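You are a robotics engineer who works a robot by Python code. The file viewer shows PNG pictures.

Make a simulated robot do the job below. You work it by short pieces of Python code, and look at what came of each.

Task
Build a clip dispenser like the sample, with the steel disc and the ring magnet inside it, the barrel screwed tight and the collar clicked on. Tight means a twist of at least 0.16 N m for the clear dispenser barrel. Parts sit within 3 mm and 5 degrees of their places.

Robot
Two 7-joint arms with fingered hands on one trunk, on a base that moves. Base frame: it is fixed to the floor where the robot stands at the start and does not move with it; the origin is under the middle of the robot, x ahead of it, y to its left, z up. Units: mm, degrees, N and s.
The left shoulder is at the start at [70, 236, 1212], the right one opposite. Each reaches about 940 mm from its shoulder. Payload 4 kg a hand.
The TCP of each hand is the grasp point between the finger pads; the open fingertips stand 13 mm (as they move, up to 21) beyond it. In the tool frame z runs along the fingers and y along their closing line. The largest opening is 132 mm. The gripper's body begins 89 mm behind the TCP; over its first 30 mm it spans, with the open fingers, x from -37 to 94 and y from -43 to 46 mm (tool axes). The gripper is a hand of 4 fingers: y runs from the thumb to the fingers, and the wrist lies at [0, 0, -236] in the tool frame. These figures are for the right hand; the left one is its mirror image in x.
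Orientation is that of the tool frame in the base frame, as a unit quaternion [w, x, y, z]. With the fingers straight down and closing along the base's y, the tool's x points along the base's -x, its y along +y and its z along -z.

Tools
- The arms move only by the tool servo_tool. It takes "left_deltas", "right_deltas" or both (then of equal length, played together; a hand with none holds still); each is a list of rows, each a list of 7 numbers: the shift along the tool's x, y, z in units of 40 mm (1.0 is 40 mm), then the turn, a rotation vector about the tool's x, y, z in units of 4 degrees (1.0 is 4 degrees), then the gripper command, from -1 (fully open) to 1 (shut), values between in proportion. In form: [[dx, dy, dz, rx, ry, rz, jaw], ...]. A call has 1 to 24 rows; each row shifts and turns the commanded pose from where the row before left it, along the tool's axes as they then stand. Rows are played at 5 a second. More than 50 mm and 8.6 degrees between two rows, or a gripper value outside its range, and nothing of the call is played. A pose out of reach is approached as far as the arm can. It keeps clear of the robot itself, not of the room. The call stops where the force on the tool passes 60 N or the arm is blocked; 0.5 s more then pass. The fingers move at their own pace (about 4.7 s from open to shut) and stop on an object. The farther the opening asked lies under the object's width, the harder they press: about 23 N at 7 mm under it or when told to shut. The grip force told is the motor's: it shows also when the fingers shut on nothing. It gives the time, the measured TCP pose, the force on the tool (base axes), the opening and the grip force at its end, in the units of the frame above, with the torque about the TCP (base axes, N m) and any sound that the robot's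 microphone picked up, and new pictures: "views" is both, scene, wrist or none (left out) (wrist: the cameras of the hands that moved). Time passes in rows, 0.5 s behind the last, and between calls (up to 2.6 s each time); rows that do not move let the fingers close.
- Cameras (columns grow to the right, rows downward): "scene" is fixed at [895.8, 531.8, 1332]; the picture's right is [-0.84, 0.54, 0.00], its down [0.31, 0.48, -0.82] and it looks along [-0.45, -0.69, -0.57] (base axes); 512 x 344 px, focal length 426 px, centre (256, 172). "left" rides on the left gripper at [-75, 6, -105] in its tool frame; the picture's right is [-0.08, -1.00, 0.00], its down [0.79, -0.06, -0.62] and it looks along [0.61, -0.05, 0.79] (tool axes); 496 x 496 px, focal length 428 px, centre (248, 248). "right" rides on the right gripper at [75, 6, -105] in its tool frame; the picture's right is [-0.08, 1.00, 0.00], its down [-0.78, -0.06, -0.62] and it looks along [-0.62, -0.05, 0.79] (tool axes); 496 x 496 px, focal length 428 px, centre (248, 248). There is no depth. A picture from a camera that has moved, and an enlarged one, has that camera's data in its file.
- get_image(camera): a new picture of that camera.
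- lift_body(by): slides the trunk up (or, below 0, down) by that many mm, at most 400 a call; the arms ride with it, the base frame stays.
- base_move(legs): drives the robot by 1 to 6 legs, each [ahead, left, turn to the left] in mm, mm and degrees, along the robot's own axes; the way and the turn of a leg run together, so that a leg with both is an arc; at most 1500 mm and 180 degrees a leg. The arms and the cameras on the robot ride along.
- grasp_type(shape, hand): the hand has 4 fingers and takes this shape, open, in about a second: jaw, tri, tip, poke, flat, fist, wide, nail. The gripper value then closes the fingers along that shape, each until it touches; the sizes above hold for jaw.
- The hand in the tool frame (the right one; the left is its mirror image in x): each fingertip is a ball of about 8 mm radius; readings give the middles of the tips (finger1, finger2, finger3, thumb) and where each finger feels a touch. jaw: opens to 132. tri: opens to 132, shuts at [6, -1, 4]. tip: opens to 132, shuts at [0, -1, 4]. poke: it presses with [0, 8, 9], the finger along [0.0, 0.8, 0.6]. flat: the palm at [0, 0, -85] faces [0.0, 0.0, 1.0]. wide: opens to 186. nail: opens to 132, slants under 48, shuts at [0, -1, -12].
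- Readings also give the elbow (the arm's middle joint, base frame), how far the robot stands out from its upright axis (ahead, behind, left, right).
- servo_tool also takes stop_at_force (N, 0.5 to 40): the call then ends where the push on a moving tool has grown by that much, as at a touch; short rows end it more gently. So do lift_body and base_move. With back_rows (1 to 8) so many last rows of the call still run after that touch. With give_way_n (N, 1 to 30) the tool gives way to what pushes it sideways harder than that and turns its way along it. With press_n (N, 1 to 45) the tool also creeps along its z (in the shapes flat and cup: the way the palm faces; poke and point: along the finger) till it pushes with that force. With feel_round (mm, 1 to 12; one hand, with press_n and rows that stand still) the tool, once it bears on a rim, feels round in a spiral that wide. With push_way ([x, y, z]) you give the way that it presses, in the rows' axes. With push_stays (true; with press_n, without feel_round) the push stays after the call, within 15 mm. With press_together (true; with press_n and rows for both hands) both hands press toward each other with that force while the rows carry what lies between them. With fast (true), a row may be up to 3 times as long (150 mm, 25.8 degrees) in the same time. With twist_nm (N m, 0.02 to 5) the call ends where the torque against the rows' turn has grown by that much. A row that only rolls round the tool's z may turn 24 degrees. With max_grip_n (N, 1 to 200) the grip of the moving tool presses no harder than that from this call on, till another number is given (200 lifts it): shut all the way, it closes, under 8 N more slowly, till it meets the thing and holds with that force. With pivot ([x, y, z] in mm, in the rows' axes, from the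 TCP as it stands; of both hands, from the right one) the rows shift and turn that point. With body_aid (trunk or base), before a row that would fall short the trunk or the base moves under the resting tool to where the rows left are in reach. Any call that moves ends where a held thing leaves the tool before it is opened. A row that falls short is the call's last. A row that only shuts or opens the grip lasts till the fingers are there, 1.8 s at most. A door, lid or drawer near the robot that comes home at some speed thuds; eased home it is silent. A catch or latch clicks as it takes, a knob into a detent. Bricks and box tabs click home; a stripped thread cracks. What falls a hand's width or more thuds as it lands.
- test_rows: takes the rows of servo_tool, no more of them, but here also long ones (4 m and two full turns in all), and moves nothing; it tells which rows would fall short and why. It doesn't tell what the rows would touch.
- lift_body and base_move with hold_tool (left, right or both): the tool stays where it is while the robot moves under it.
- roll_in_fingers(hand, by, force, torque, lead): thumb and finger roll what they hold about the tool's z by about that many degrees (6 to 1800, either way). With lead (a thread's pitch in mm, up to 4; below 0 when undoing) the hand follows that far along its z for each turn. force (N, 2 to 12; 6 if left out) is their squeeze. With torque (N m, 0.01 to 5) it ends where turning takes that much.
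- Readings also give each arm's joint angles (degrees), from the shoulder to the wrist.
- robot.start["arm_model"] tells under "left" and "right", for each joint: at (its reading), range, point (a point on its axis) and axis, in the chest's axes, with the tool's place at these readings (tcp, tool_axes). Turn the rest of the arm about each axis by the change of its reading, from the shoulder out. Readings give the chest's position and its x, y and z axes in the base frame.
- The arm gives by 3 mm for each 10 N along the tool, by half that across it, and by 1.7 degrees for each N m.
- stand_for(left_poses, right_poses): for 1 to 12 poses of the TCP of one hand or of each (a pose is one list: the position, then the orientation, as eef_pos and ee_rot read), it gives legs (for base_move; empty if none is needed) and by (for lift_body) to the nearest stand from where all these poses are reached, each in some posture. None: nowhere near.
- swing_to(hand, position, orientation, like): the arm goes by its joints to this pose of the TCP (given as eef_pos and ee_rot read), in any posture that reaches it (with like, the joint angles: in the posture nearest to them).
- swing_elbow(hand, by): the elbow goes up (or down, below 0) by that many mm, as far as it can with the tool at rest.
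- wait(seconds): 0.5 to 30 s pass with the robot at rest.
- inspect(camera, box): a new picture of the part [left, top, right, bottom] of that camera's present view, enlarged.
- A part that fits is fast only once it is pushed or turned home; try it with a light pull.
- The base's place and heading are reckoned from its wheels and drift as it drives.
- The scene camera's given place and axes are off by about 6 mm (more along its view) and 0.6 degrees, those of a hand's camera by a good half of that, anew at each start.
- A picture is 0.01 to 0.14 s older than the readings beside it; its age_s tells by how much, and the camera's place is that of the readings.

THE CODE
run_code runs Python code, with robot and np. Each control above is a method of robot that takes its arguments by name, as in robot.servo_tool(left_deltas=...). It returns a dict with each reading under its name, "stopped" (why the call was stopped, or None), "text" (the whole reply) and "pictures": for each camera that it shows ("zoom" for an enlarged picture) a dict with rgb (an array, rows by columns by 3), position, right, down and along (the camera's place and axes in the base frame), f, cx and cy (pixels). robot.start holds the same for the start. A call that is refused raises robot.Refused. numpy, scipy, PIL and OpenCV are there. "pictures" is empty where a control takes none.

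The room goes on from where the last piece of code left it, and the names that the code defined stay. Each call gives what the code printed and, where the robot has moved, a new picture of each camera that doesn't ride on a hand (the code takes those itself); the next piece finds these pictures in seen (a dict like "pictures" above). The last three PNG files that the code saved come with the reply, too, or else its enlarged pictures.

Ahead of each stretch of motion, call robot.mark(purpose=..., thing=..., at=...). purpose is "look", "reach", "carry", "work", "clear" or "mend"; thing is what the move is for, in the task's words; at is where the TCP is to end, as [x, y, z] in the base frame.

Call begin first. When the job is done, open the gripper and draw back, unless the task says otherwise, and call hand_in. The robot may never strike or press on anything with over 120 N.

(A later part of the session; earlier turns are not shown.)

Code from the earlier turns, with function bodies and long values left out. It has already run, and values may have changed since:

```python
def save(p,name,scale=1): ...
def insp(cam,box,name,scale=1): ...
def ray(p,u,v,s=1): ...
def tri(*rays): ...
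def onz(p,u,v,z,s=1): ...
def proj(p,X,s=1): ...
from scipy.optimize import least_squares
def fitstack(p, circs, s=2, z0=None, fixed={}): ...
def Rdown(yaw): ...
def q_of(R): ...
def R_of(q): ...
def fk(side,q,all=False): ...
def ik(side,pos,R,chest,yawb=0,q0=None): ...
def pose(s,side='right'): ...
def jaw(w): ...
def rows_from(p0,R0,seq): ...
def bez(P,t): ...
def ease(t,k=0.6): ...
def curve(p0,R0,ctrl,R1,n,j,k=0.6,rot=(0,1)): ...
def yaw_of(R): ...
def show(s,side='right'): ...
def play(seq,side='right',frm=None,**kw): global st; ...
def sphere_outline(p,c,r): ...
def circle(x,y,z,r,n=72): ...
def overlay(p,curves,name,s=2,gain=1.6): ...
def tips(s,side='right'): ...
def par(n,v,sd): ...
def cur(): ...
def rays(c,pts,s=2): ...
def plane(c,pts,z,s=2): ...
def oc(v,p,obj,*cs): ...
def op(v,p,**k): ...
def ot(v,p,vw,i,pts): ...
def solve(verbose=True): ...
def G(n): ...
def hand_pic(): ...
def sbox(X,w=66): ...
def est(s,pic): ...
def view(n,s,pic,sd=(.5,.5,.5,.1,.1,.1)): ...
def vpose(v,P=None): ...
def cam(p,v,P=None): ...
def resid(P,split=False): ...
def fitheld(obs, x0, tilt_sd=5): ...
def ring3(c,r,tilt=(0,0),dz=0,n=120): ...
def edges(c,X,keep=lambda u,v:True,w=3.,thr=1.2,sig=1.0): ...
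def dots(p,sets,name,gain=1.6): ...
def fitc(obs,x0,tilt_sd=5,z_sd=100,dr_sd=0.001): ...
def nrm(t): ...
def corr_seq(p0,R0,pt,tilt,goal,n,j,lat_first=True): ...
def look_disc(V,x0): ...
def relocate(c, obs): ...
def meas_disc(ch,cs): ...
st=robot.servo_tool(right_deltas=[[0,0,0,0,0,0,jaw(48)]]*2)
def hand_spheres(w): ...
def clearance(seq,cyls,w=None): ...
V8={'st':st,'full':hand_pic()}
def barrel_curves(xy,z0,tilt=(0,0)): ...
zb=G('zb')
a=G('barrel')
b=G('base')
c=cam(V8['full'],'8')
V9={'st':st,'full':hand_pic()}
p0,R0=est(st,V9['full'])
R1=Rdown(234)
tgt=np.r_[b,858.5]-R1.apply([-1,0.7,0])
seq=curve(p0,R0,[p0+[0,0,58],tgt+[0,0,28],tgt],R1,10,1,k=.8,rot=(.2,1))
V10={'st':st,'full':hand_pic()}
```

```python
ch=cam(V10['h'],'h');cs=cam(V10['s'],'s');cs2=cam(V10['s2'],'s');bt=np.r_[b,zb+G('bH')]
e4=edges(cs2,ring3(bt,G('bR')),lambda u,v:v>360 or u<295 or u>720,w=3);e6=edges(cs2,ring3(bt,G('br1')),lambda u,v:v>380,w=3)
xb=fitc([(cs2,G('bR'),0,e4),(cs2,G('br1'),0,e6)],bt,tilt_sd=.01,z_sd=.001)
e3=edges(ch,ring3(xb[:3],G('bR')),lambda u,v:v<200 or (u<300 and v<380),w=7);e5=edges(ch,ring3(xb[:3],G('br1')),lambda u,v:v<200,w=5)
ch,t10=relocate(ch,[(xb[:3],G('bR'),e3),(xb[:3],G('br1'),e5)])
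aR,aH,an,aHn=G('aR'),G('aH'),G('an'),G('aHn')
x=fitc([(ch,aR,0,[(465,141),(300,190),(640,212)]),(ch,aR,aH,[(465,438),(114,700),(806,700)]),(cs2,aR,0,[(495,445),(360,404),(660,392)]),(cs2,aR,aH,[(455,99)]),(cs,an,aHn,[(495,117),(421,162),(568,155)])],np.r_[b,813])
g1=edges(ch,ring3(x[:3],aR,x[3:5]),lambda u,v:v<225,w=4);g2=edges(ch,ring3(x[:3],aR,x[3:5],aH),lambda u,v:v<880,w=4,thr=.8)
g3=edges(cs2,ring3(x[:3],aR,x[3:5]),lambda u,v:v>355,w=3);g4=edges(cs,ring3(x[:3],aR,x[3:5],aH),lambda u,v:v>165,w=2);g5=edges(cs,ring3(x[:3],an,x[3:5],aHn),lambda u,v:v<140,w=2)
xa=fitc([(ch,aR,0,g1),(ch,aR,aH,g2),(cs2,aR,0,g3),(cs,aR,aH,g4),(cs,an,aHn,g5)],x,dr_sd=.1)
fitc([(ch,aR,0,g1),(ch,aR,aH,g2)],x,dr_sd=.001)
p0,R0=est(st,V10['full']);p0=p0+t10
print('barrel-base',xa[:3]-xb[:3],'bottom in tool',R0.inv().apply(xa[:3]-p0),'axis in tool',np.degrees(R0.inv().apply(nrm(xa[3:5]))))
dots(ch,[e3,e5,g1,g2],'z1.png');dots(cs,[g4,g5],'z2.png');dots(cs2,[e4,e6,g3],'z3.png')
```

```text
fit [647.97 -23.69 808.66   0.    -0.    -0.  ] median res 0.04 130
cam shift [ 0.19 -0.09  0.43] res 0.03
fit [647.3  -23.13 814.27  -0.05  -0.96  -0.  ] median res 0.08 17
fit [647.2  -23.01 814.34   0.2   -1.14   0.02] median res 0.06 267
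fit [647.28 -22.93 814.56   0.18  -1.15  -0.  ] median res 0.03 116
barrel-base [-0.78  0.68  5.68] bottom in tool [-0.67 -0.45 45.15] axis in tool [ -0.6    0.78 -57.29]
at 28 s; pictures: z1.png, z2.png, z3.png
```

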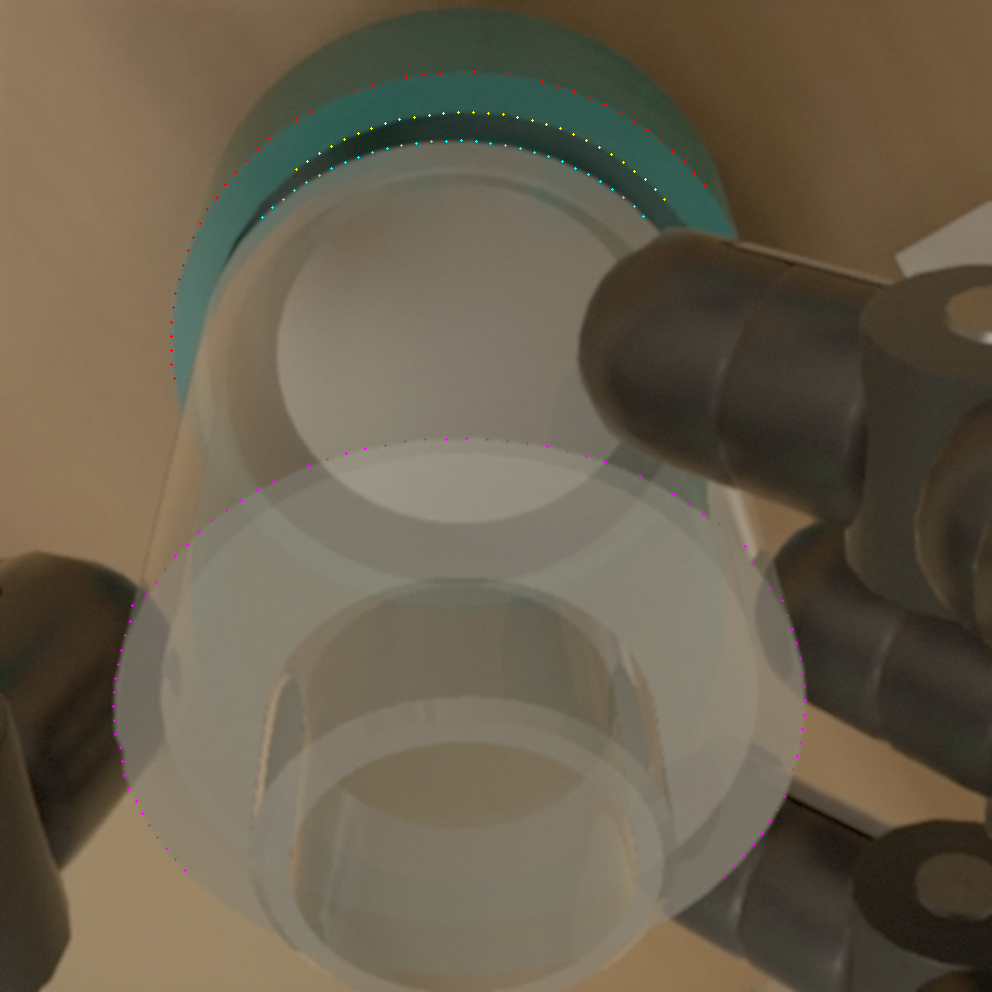

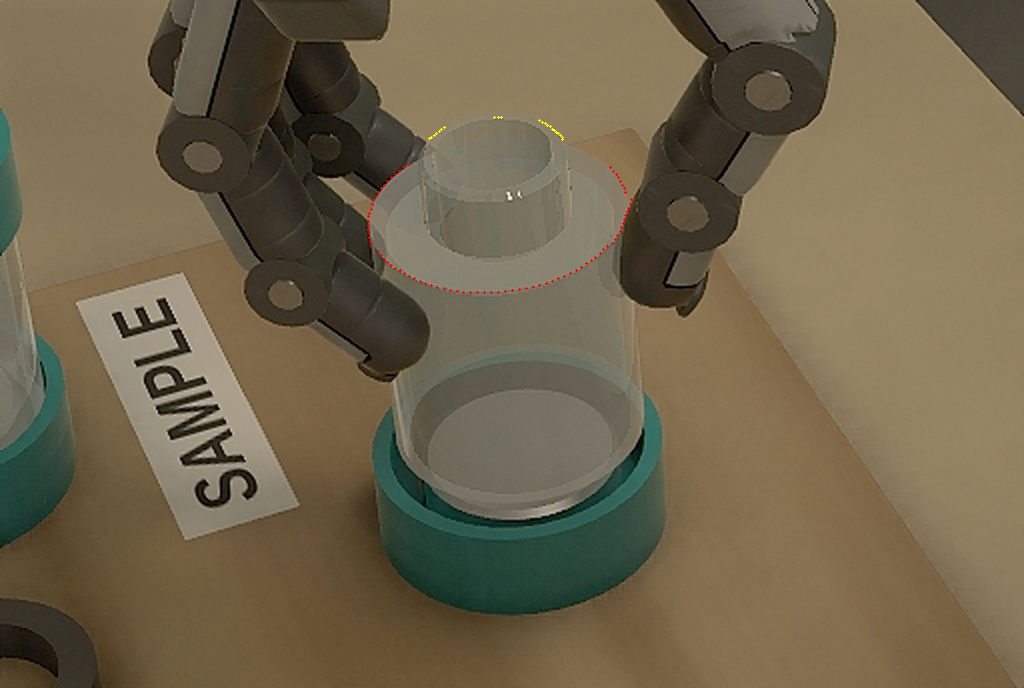

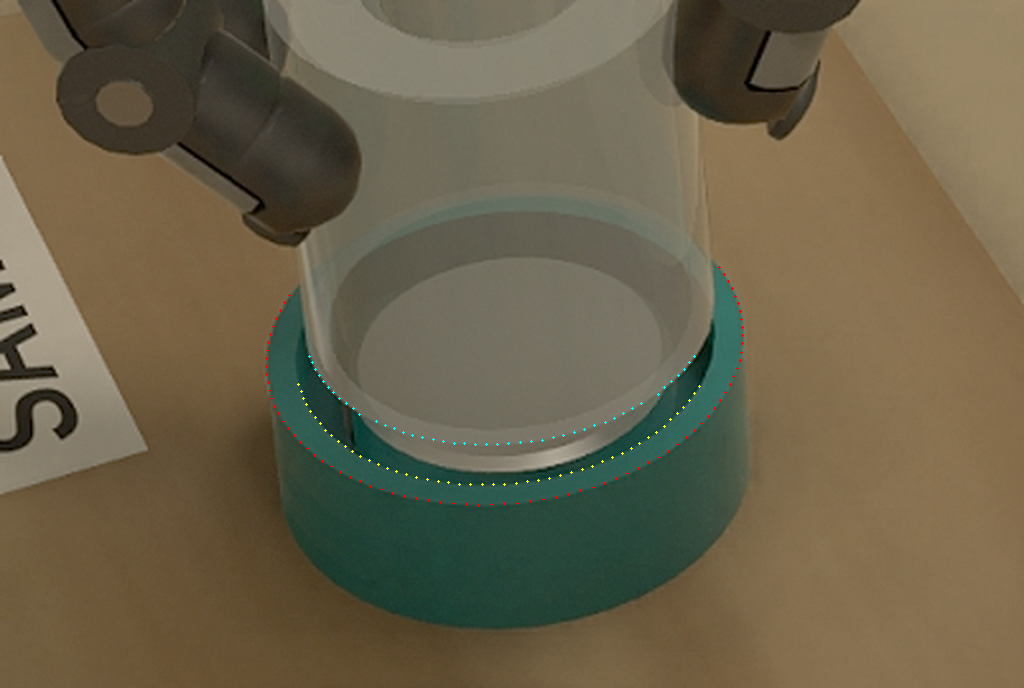

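```python
BT=R0.inv().apply(xa[:3]-p0);BA=R0.inv().apply(nrm(xa[3:5]))
play(corr_seq(p0,R0,xa[:3],xa[3:5],xb[:3]+[0,0,1.2],3,1),frm=(p0,R0),stop_at_force=3);show(st)
def meas_barrel(save=True):
    global xb,xa,p0,R0,BT,BA
    V={'st':st,'full':hand_pic()}
    V['h']=insp('right',[130,70,380,320],'z1.png',2);V['s']=insp('scene',sbox([*b,zb+45],110),'z2.png',2);V['s2']=insp('scene',sbox([*b,zb+20],66),'z3.png',2)
    ch=cam(V['h'],'h');cs=cam(V['s'],'s');cs2=cam(V['s2'],'s')
    for w in (7,2.5):
        vc=proj(cs2,xb[:3],2)[0,1]
        e4=edges(cs2,ring3(xb[:3],G('bR')),lambda u,v:v>vc-30,w=w);e6=edges(cs2,ring3(xb[:3],G('bR'),dz=-G('bH')),lambda u,v:v>vc+170,w=w)
        xb=fitc([(cs2,G('bR'),0,e4),(cs2,G('bR'),-G('bH'),e6)],xb,tilt_sd=.01,z_sd=.001)
    vc=proj(ch,xb[:3],2)[0,1]
    e3=edges(ch,ring3(xb[:3],G('bR')),lambda u,v:v<215 or (u<300 and v<vc),w=7)
    ch,t=relocate(ch,[(xb[:3],G('bR'),e3)])
    p0,R0=est(st,V['full']);p0=p0+t
    x=np.r_[p0+R0.apply(BT),np.degrees(R0.apply(BA)[:2])]
    for w in (2,1):
        vc=proj(cs2,x[:3],2)[0,1];v2=proj(cs,x[:3]+[0,0,aH],2)[0,1]
        g1=edges(ch,ring3(x[:3],aR,x[3:5]),lambda u,v:v<225,w=3*w);g2=edges(ch,ring3(x[:3],aR,x[3:5],aH),lambda u,v:v<880,w=3*w,thr=.8)
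        g3=edges(cs2,ring3(x[:3],aR,x[3:5]),lambda u,v:v>vc+40,w=2*w);g4=edges(cs,ring3(x[:3],aR,x[3:5],aH),lambda u,v:v>v2-50,w=2*w)
        if x[2]<xb[2]: g1=g3=[]
        x=fitc([(ch,aR,0,g1),(ch,aR,aH,g2),(cs2,aR,0,g3),(cs,aR,aH,g4)],x)
    xa=x;BT=R0.inv().apply(xa[:3]-p0);BA=R0.inv().apply(nrm(xa[3:5]))
    print('barrel-base',xa[:3]-xb[:3],'shoulder-base',xa[:3]+aH*nrm(xa[3:5])-xb[:3],'tilt',xa[3:5],'bottom in tool',BT,'axis in tool',np.degrees(BA),'tcp',p0)
    dots(ch,[e3,g1,g2],'z1.png');dots(cs,[g4],'z2.png');dots(cs2,[e4,e6,g3],'z3.png');return V
V11=meas_barrel()
```

```text
t 29.3 stopped None pos [648.6 -22.6 854.6] yaw -126.0 tilt [ 0.31 -0.61]
   right_wrist_force: [0.2, -0.6, -0.2]
   right_wrist_torque: [0.0, 0.0, -0.01]
   right_grip_width: 38.0
   right_finger_force: 13.7
   right_shape: jaw
   right_fingertips: [[22.9, 17.4, 5.5], [0.0, 30.7, 5.2], [-23.9, 21.1, 4.7], [0.1, -30.9, 2.8]]
   right_touch: [[17.8, 13.7, 5.3], [1.1, 24.9, 4.6], [-18.9, 17.3, 4.9], [-1.8, -23.5, 2.8]]
   right_joint angles: [109.4, 36.5, -124.5, 115.2, -63.7, 4.1, -158.7]
   right joints allow a turn about the tool's z of: [330.0, -20.0]
   robot x, y, heading: [176.1, 173.6, 0.3]
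   chest position: [182.1, 170.8, 1213.6]
fit [647.97 -23.67 808.66  -0.    -0.    -0.  ] median res 0.03 120
fit [647.97 -23.67 808.66  -0.    -0.    -0.  ] median res 0.03 120
cam shift [0.29 0.32 0.35] res 0.02
fit [648.13 -23.41 809.36  -0.07  -0.25  -0.  ] median res 0.07 251
fit [648.13 -23.41 809.36  -0.07  -0.26  -0.  ] median res 0.07 248
barrel-base [0.16 0.26 0.7 ] shoulder-base [ 0.1   0.03 52.26] tilt [-0.07 -0.26] bottom in tool [-0.62 -0.4  45.02] axis in tool [ -0.57   0.78 -57.29] tcp [648.52 -22.62 854.38]
at 29 s; pictures: scene, z1.png, z2.png, z3.png
```

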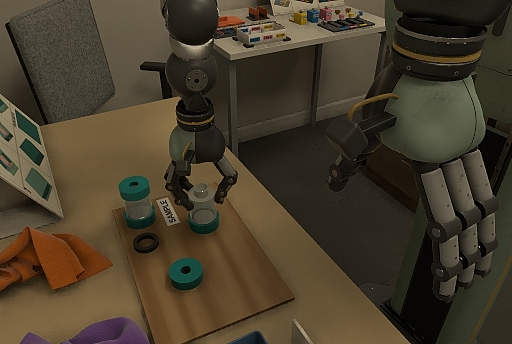

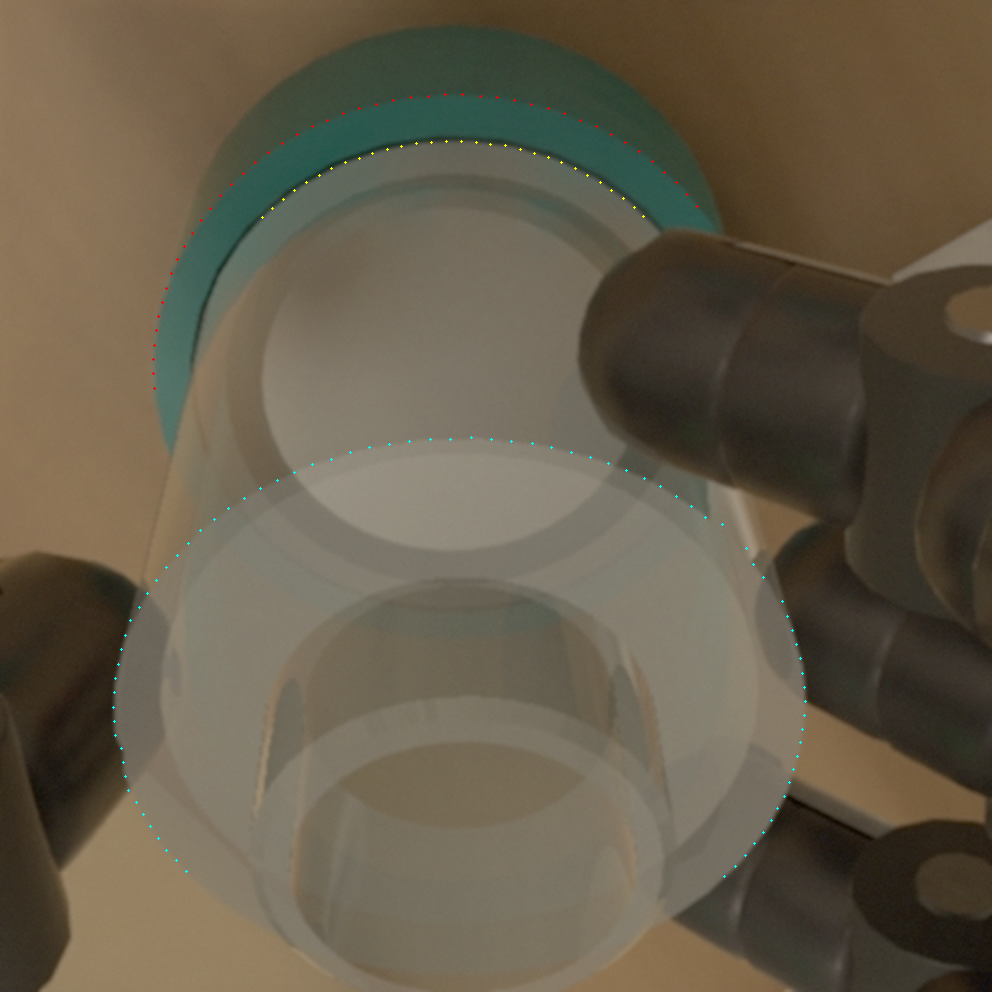

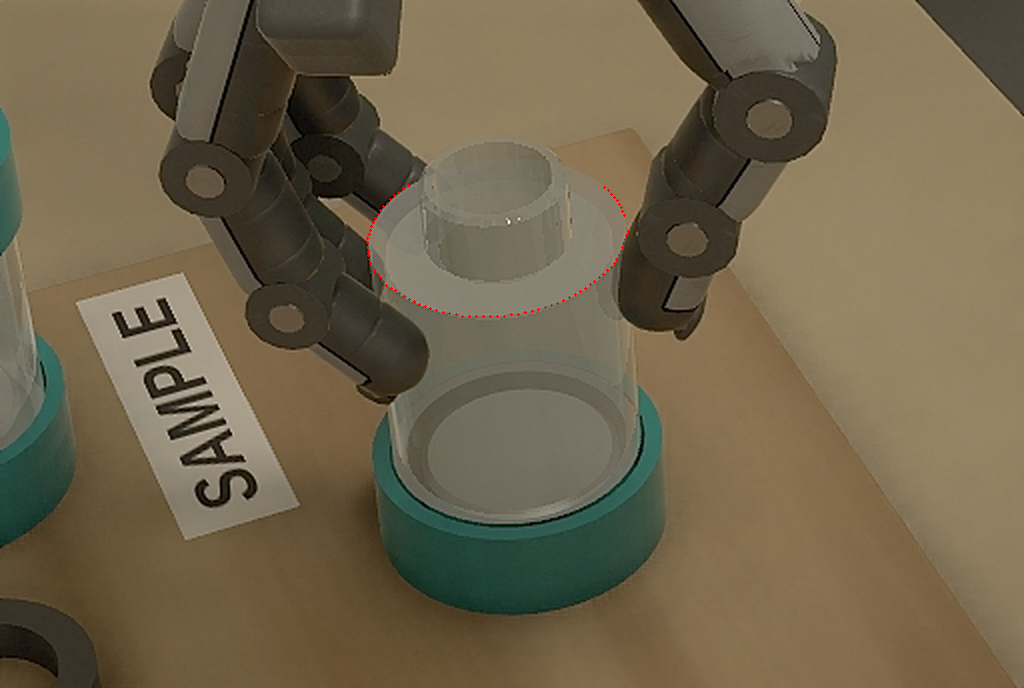

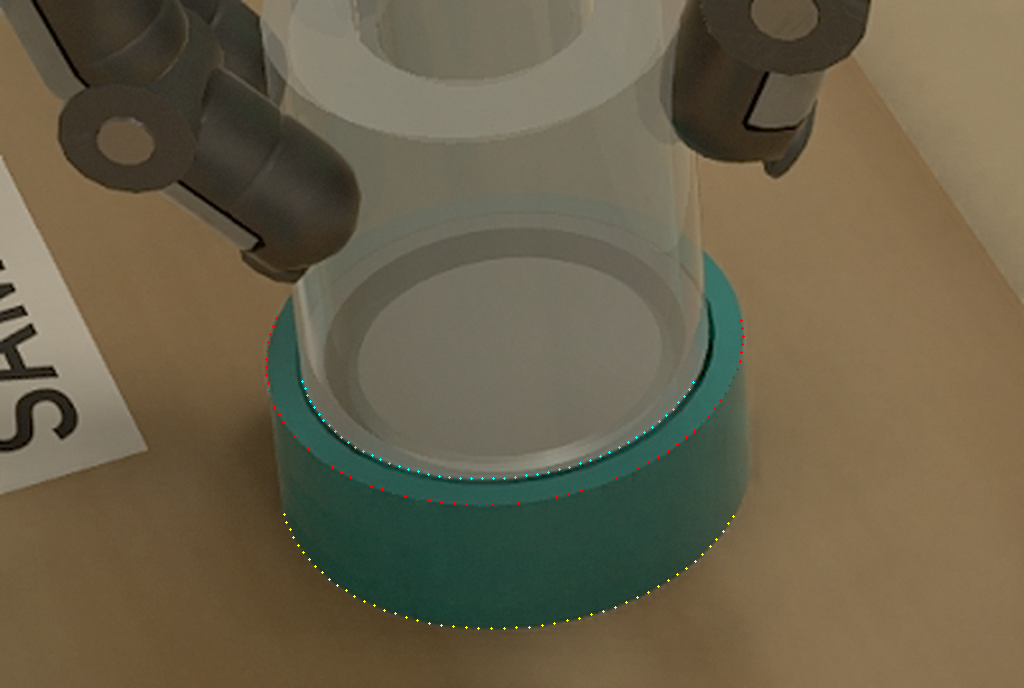

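```python
seq=[(p0+[-.12,-.15,-1.2*i],R0,1) for i in range(1,9)]
play(seq,frm=(p0,R0),stop_at_force=3);show(st)
V12=meas_barrel()
```

```text
t 31.0 stopped stopped in row 6 (right hand): the force on the tool changed by as much as was asked; the commanded pose now lies on the row's line, as far along as the tool got pos [647.8 -22.1 850.6] yaw -126.0 tilt [ 0.36 -0.71]
   right_wrist_force: [-0.3, -0.9, 0.3]
   right_wrist_torque: [0.0, 0.01, 0.0]
   right_grip_width: 37.3
   right_finger_force: 15.5
   right_shape: jaw
   right_fingertips: [[22.9, 17.4, 5.5], [0.0, 30.7, 5.2], [-23.4, 20.0, 4.5], [0.1, -30.9, 2.8]]
   right_touch: [[18.1, 14.6, 4.2], [1.3, 25.1, 4.8], [-18.6, 15.6, 4.2], [-1.4, -25.2, 3.5]]
   right_joint angles: [108.9, 36.4, -124.6, 115.0, -63.4, 3.7, -158.8]
   right joints allow a turn about the tool's z of: [330.0, -20.0]
   robot x, y, heading: [176.1, 173.6, 0.3]
   chest position: [181.9, 170.8, 1213.6]
   stopped in row 6 (right hand): the force on the tool changed by as much as was asked; the commanded pose now lies on the row's line, as far along as the tool got
fit [647.62 -23.57 808.66   0.     0.    -0.  ] median res 0.03 120
fit [647.62 -23.57 808.66   0.     0.    -0.  ] median res 0.03 120
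cam shift [0.34 0.12 0.66] res 0.02
fit [647.51 -23.72 805.66   0.16   0.3   -0.  ] median res 0.05 170
fit [647.51 -23.71 805.66   0.16   0.3   -0.  ] median res 0.05 170
barrel-base [-0.11 -0.14 -3.  ] shoulder-base [ 0.03  0.12 48.56] tilt [0.16 0.3 ] bottom in tool [-1.13 -0.37 45.07] axis in tool [ -0.04   0.69 -57.29] tcp [648.18 -22.45 850.72]
at 31 s; pictures: scene, z1.png, z2.png, z3.png
```

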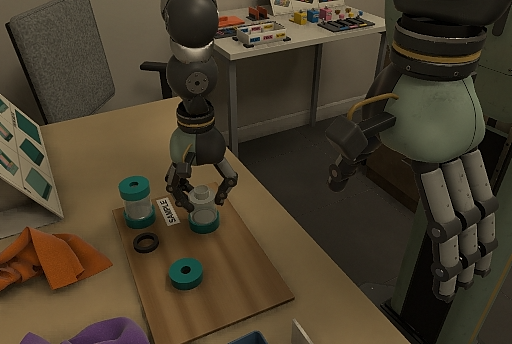

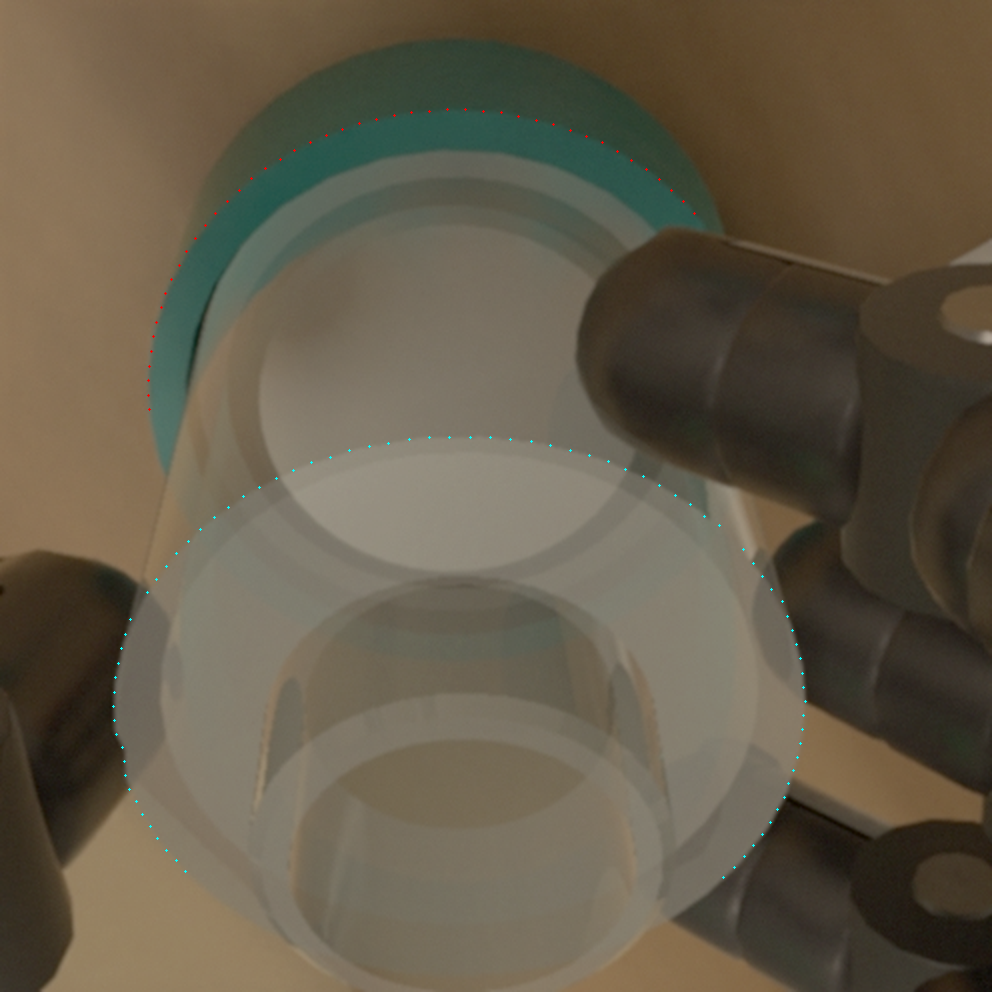

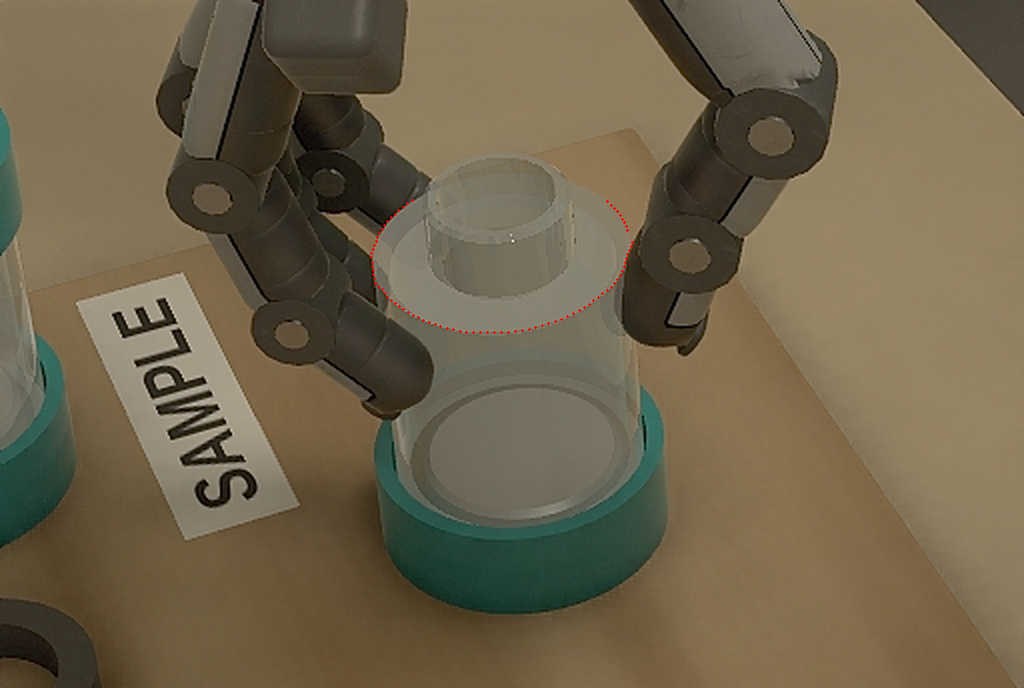

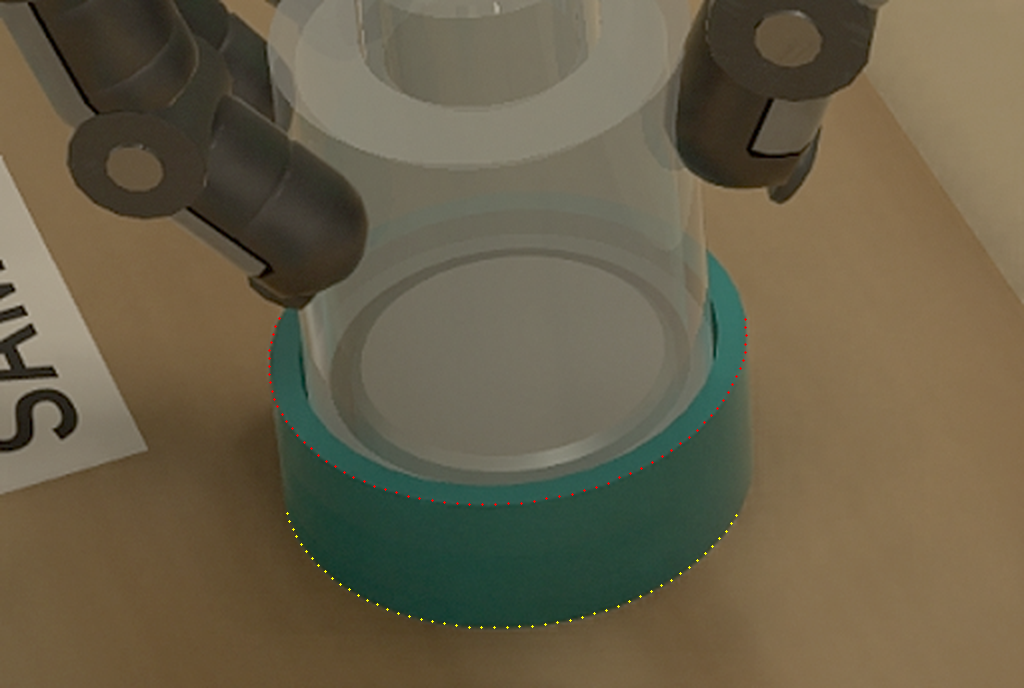

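```python
robot.mark(purpose='work',thing='clear dispenser barrel',at=[648,-23,846])
rv=(R0.inv()*Rdown(yaw_of(R0))).as_rotvec(degrees=True)
rows=[[0,0,0,rv[0]/8,rv[1]/8,0,1],[0,0,0,rv[0]/8,rv[1]/8,1.5,1]]+[[0,0,0,0,0,3.6,1]]*10
st=robot.servo_tool(right_deltas=[[float(v) for v in r_] for r_ in rows],press_n=9,twist_nm=0.2,pivot=[-1.0,0.1,4]);show(st)
def pics3(h=50):
    V={'st':st,'full':hand_pic()};overlay(V['full'],[],'r.png')
    V['s']=insp('scene',sbox([*b,zb+45],110),'z2.png',2);cs=cam(V['s'],'s')
    overlay(cs,[ring3(xb[:3],G('bR')),ring3(xb[:3]+[0,0,48.56],aR)],'z2.png');return V
V13=pics3()
```

```text
t 33.8 stopped None pos [647.3 -23.6 847.8] yaw 84.2 tilt [-0.09 -0.08]
   right_wrist_force: [-0.3, -0.5, 8.3]
   right_wrist_torque: [0.01, 0.04, 0.05]
   right_grip_width: 36.2
   right_finger_force: 20.2
   right_shape: jaw
   right_fingertips: [[22.9, 17.4, 5.5], [0.0, 30.7, 5.2], [-23.4, 20.0, 4.5], [-0.6, -29.2, 2.9]]
   right_touch: [[18.4, 14.5, 5.1], [0.6, 25.0, 4.7], [-19.1, 15.5, 4.9], [-1.4, -23.2, 2.4]]
   right_joint angles: [96.2, 41.6, -107.5, 112.9, -75.9, -1.0, -13.3]
   right joints allow a turn about the tool's z of: [180.0, -160.0]
   robot x, y, heading: [176.1, 173.6, 0.3]
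   chest position: [181.5, 171.2, 1212.7]
at 34 s; pictures: scene, r.png, z2.png
```

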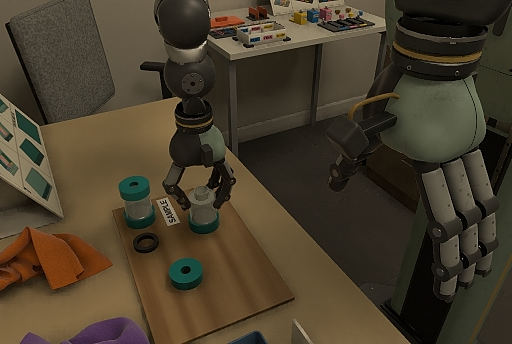

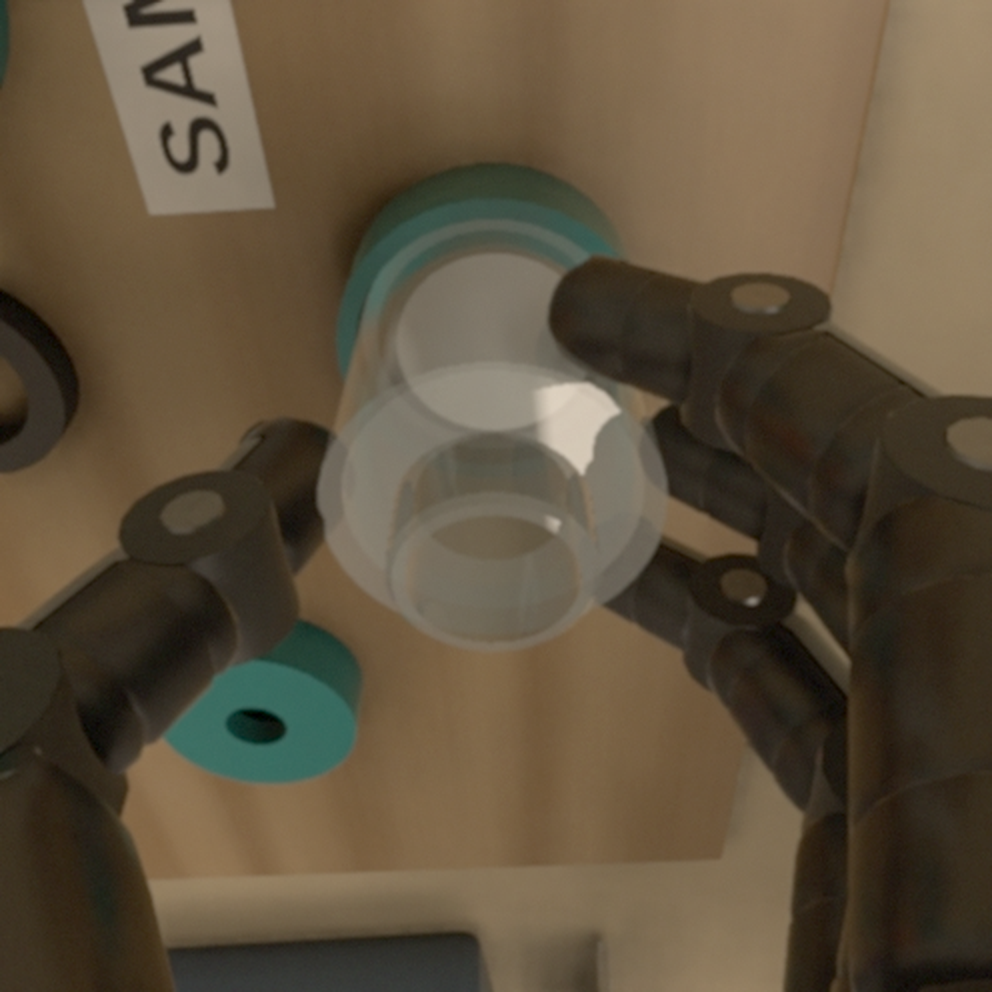

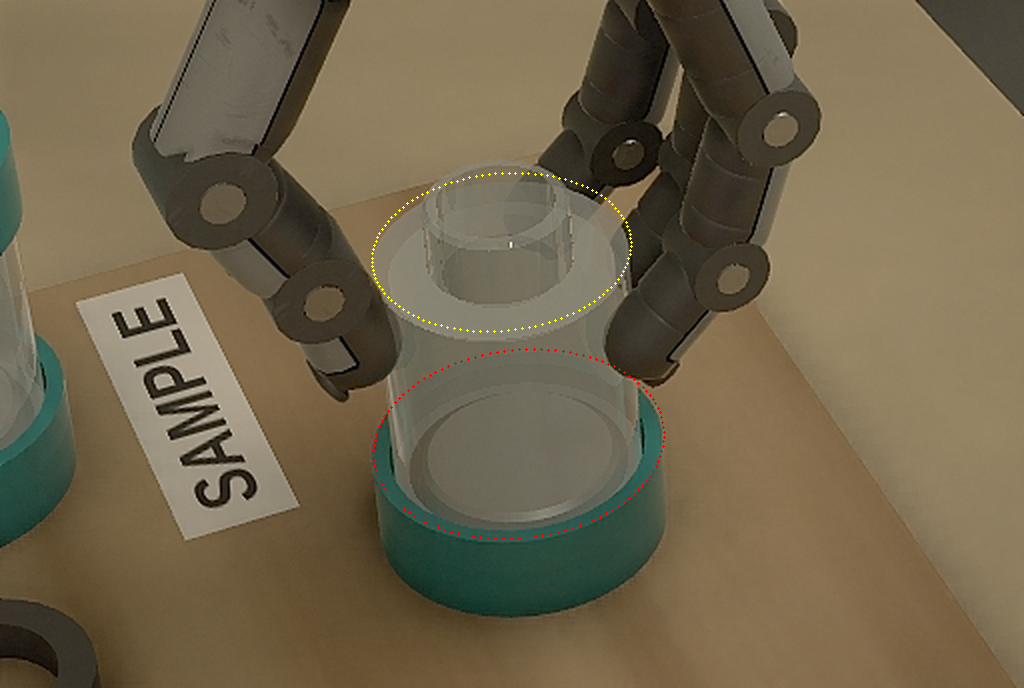

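```python
def depth(h0,name='z3.png'):
    global xb
    p=insp('scene',sbox([*xb[:2],zb+38],92),name,2);cs=cam(p,'s')
    for w in (7,2.5):
        vc=proj(cs,xb[:3],2)[0,1];v3=proj(cs,xb[:3]-[0,0,20],2)[0,1]
        e4=edges(cs,ring3(xb[:3],G('bR')),lambda u,v:v>vc-20,w=w);e6=edges(cs,ring3(xb[:3],G('bR'),dz=-G('bH')),lambda u,v:v>v3+30,w=w)
        xb=fitc([(cs,G('bR'),0,e4),(cs,G('bR'),-G('bH'),e6)],xb,tilt_sd=.01,z_sd=.001)
    h=h0
    for w in (5,2):
        v2=proj(cs,xb[:3]+[0,0,h],2)[0,1]
        g4=edges(cs,ring3(xb[:3]+[0,0,h],aR),lambda u,v:v>v2+30,w=w)
        o=least_squares(lambda z:(np.linalg.norm(plane(cs,g4,xb[2]+z[0])[:,:2]-xb[:2],axis=1)-aR)/.15,[h],loss='cauchy');h=o.x[0]
    dots(cs,[e4,e6,g4],name);print('base',xb[:2],'shoulder over rim %.2f'%h,'depth %.2f'%(aH-h));return h
h=depth(47)
```

```text
fit [648.32 -23.08 808.66   0.     0.    -0.  ] median res 0.05 110
fit [648.32 -23.05 808.66   0.     0.    -0.  ] median res 0.04 120
base [648.32 -23.05] shoulder over rim 47.19 depth 4.37
at 34 s; pictures: z3.png
```

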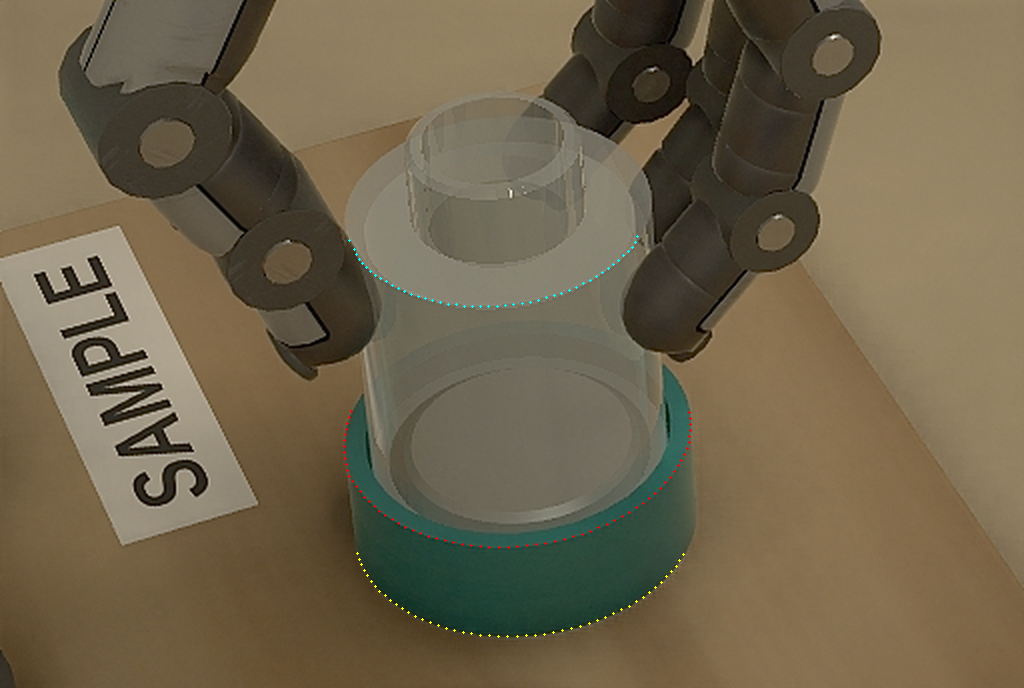

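```python
rows=[[0,0,0,0,0,2.5,1]]+[[0,0,0,0,0,4.2,1]]*9+[[0,0,0,0,0,2.5,1]]
st=robot.servo_tool(right_deltas=rows,press_n=9,twist_nm=0.16,pivot=[-1.0,0.1,4]);show(st)
h=depth(45.7)
overlay(hand_pic(),[],'r.png')
```

```text
t 36.4 stopped None pos [648.6 -21.6 847.8] yaw -86.8 tilt [0.16 0.17]
   right_wrist_force: [-0.9, 0.1, 7.3]
   right_wrist_torque: [-0.01, 0.0, 0.03]
   right_grip_width: 36.7
   right_finger_force: 20.1
   right_shape: jaw
   right_fingertips: [[23.6, 16.9, 5.5], [-0.6, 30.8, 5.6], [-23.4, 20.0, 4.5], [0.4, -31.8, 3.2]]
   right_touch: [[19.1, 14.5, 5.5], [1.4, 26.2, 4.5], [-18.8, 16.8, 5.1], [-0.7, -23.8, 2.6]]
   right_joint angles: [85.4, 42.8, -93.3, 111.9, -85.1, -5.8, 156.1]
   right joints allow a turn about the tool's z of: [10.0, -330.0]
   robot x, y, heading: [176.1, 173.6, 0.3]
   chest position: [181.6, 171.3, 1212.7]
fit [648.8  -22.88 808.66   0.     0.    -0.  ] median res 0.03 112
fit [648.81 -22.87 808.66   0.     0.    -0.  ] median res 0.04 119
base [648.81 -22.87] shoulder over rim 45.79 depth 5.77
at 36 s; pictures: scene, z3.png, r.png
```

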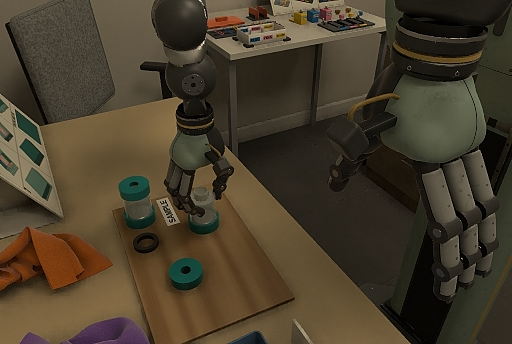

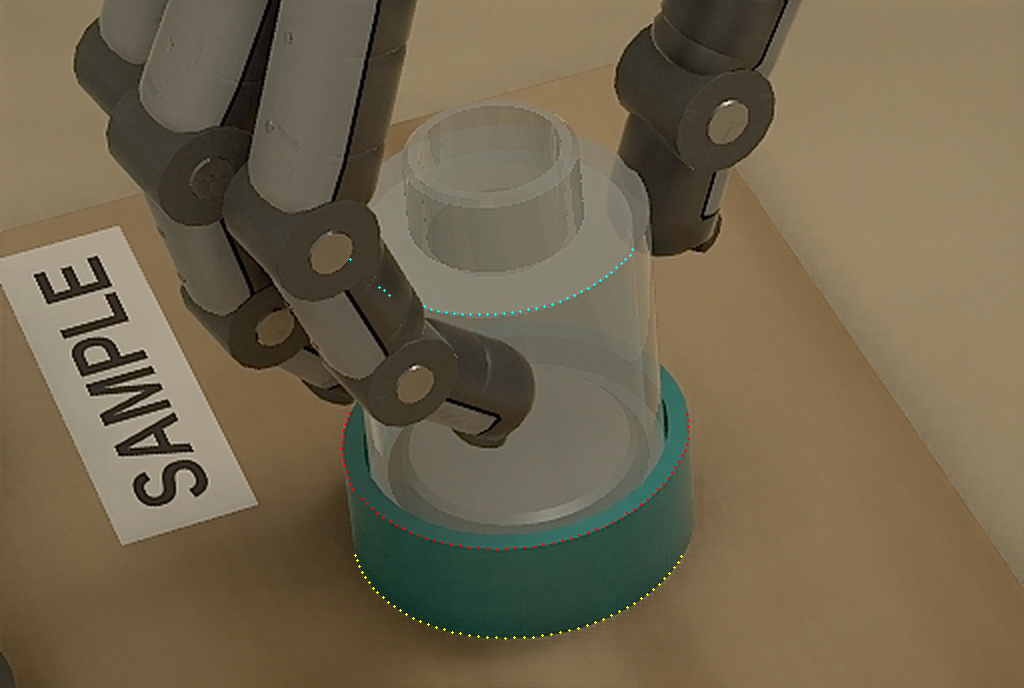

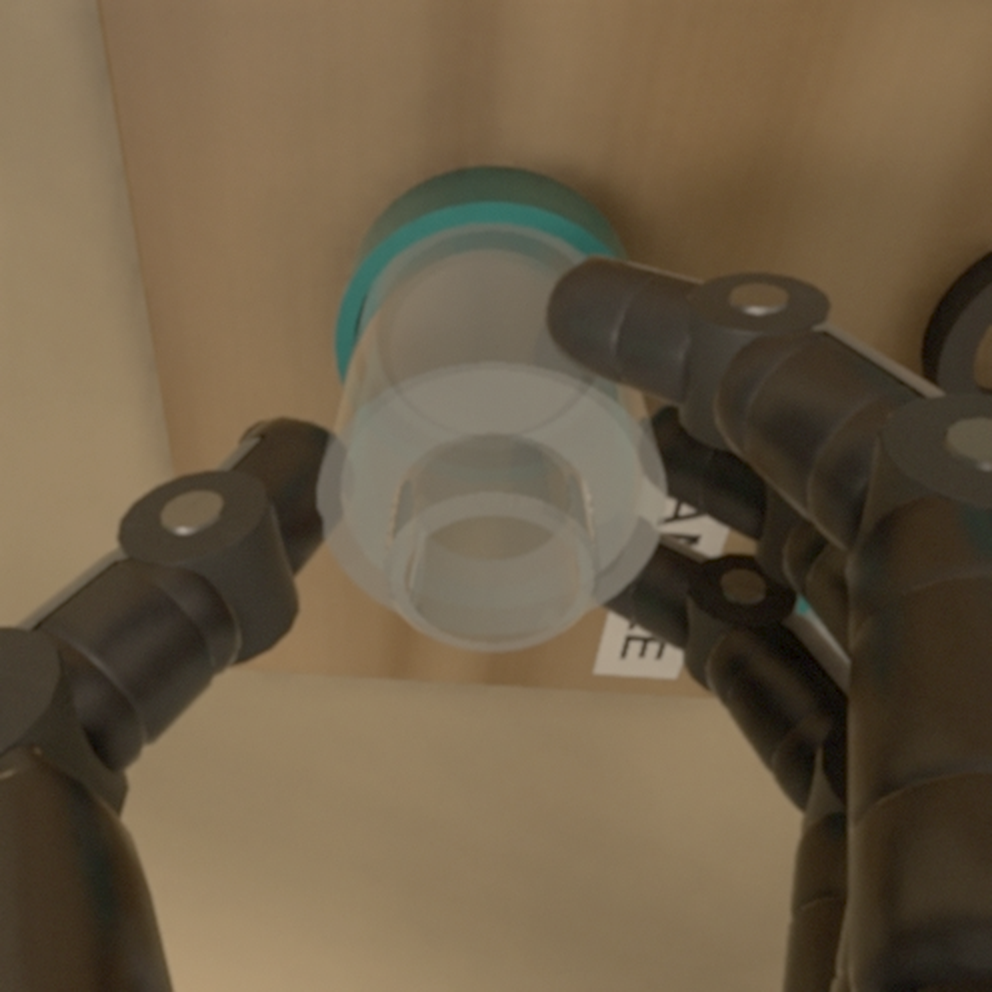

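```python
p0,R0=est(st,hand_pic())
print(clearance([(p0,Rdown(y),jaw(63)) for y in range(-90,240,15)],dict(sample=(G('sample'),28,82.5),barrel=(xb[:2],25,66))))
j=jaw(63)
rows=[[0,0,-.04,0,0,0,1],[0,0,0,0,0,0,j]]+[[0,0,0,0,0,-3.,j]]+[[0,0,0,0,0,-5.7,j]]*13+[[0,0,0,0,0,-3.,j]]
st=robot.servo_tool(right_deltas=rows,pivot=[-1.0,0.1,4]);show(st)
h=depth(45.7)
V14={'st':st,'full':hand_pic()};overlay(cam(V14['full'],'h'),[ring3(xb[:3],G('bR')),ring3(xb[:3]+[0,0,h],aR)],'r.png')
p0,R0=est(st,V14['full']);print(p0,R0.inv().apply(xb[:3]+[0,0,h]-p0))
```

```text
{'sample': [26, 39, 53, 68, 80, 72, 57, 42, 30, 24, 25, 33, 46, 61, 67, 64, 64, 49, 34, 24, 19, 24], 'barrel': [6, 6, 5, 5, 5, 5, 5, 5, 5, 5, 5, 6, 6, 6, 5, 5, 5, 5, 5, 5, 5, 5]}
t 41.2 stopped None pos [648.9 -22.  845.4] yaw -126.6 tilt [ 0.05 -0.36]
   right_wrist_force: [-0.2, 0.2, 0.1]
   right_wrist_torque: [-0.02, 0.0, -0.03]
   right_grip_width: 62.9
   right_finger_force: 0.0
   right_shape: jaw
   right_fingertips: [[23.3, 38.4, 5.1], [0.6, 40.6, 4.5], [-22.7, 38.9, 4.4], [0.4, -40.8, 3.1]]
   right_joint angles: [111.2, 34.8, -129.1, 114.8, -59.2, 4.9, -157.8]
   right joints allow a turn about the tool's z of: [330.0, -20.0]
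   robot x, y, heading: [176.1, 173.6, 0.3]
   chest position: [181.4, 171.1, 1212.6]
fit [648.9  -22.98 808.66  -0.    -0.    -0.  ] median res 0.03 96
fit [648.9  -23.   808.66  -0.    -0.    -0.  ] median res 0.03 120
base [648.9 -23. ] shoulder over rim 45.90 depth 5.66
[648.92 -22.69 844.98] [-0.3   0.21 -9.57]
at 41 s; pictures: scene, z3.png, r.png
```

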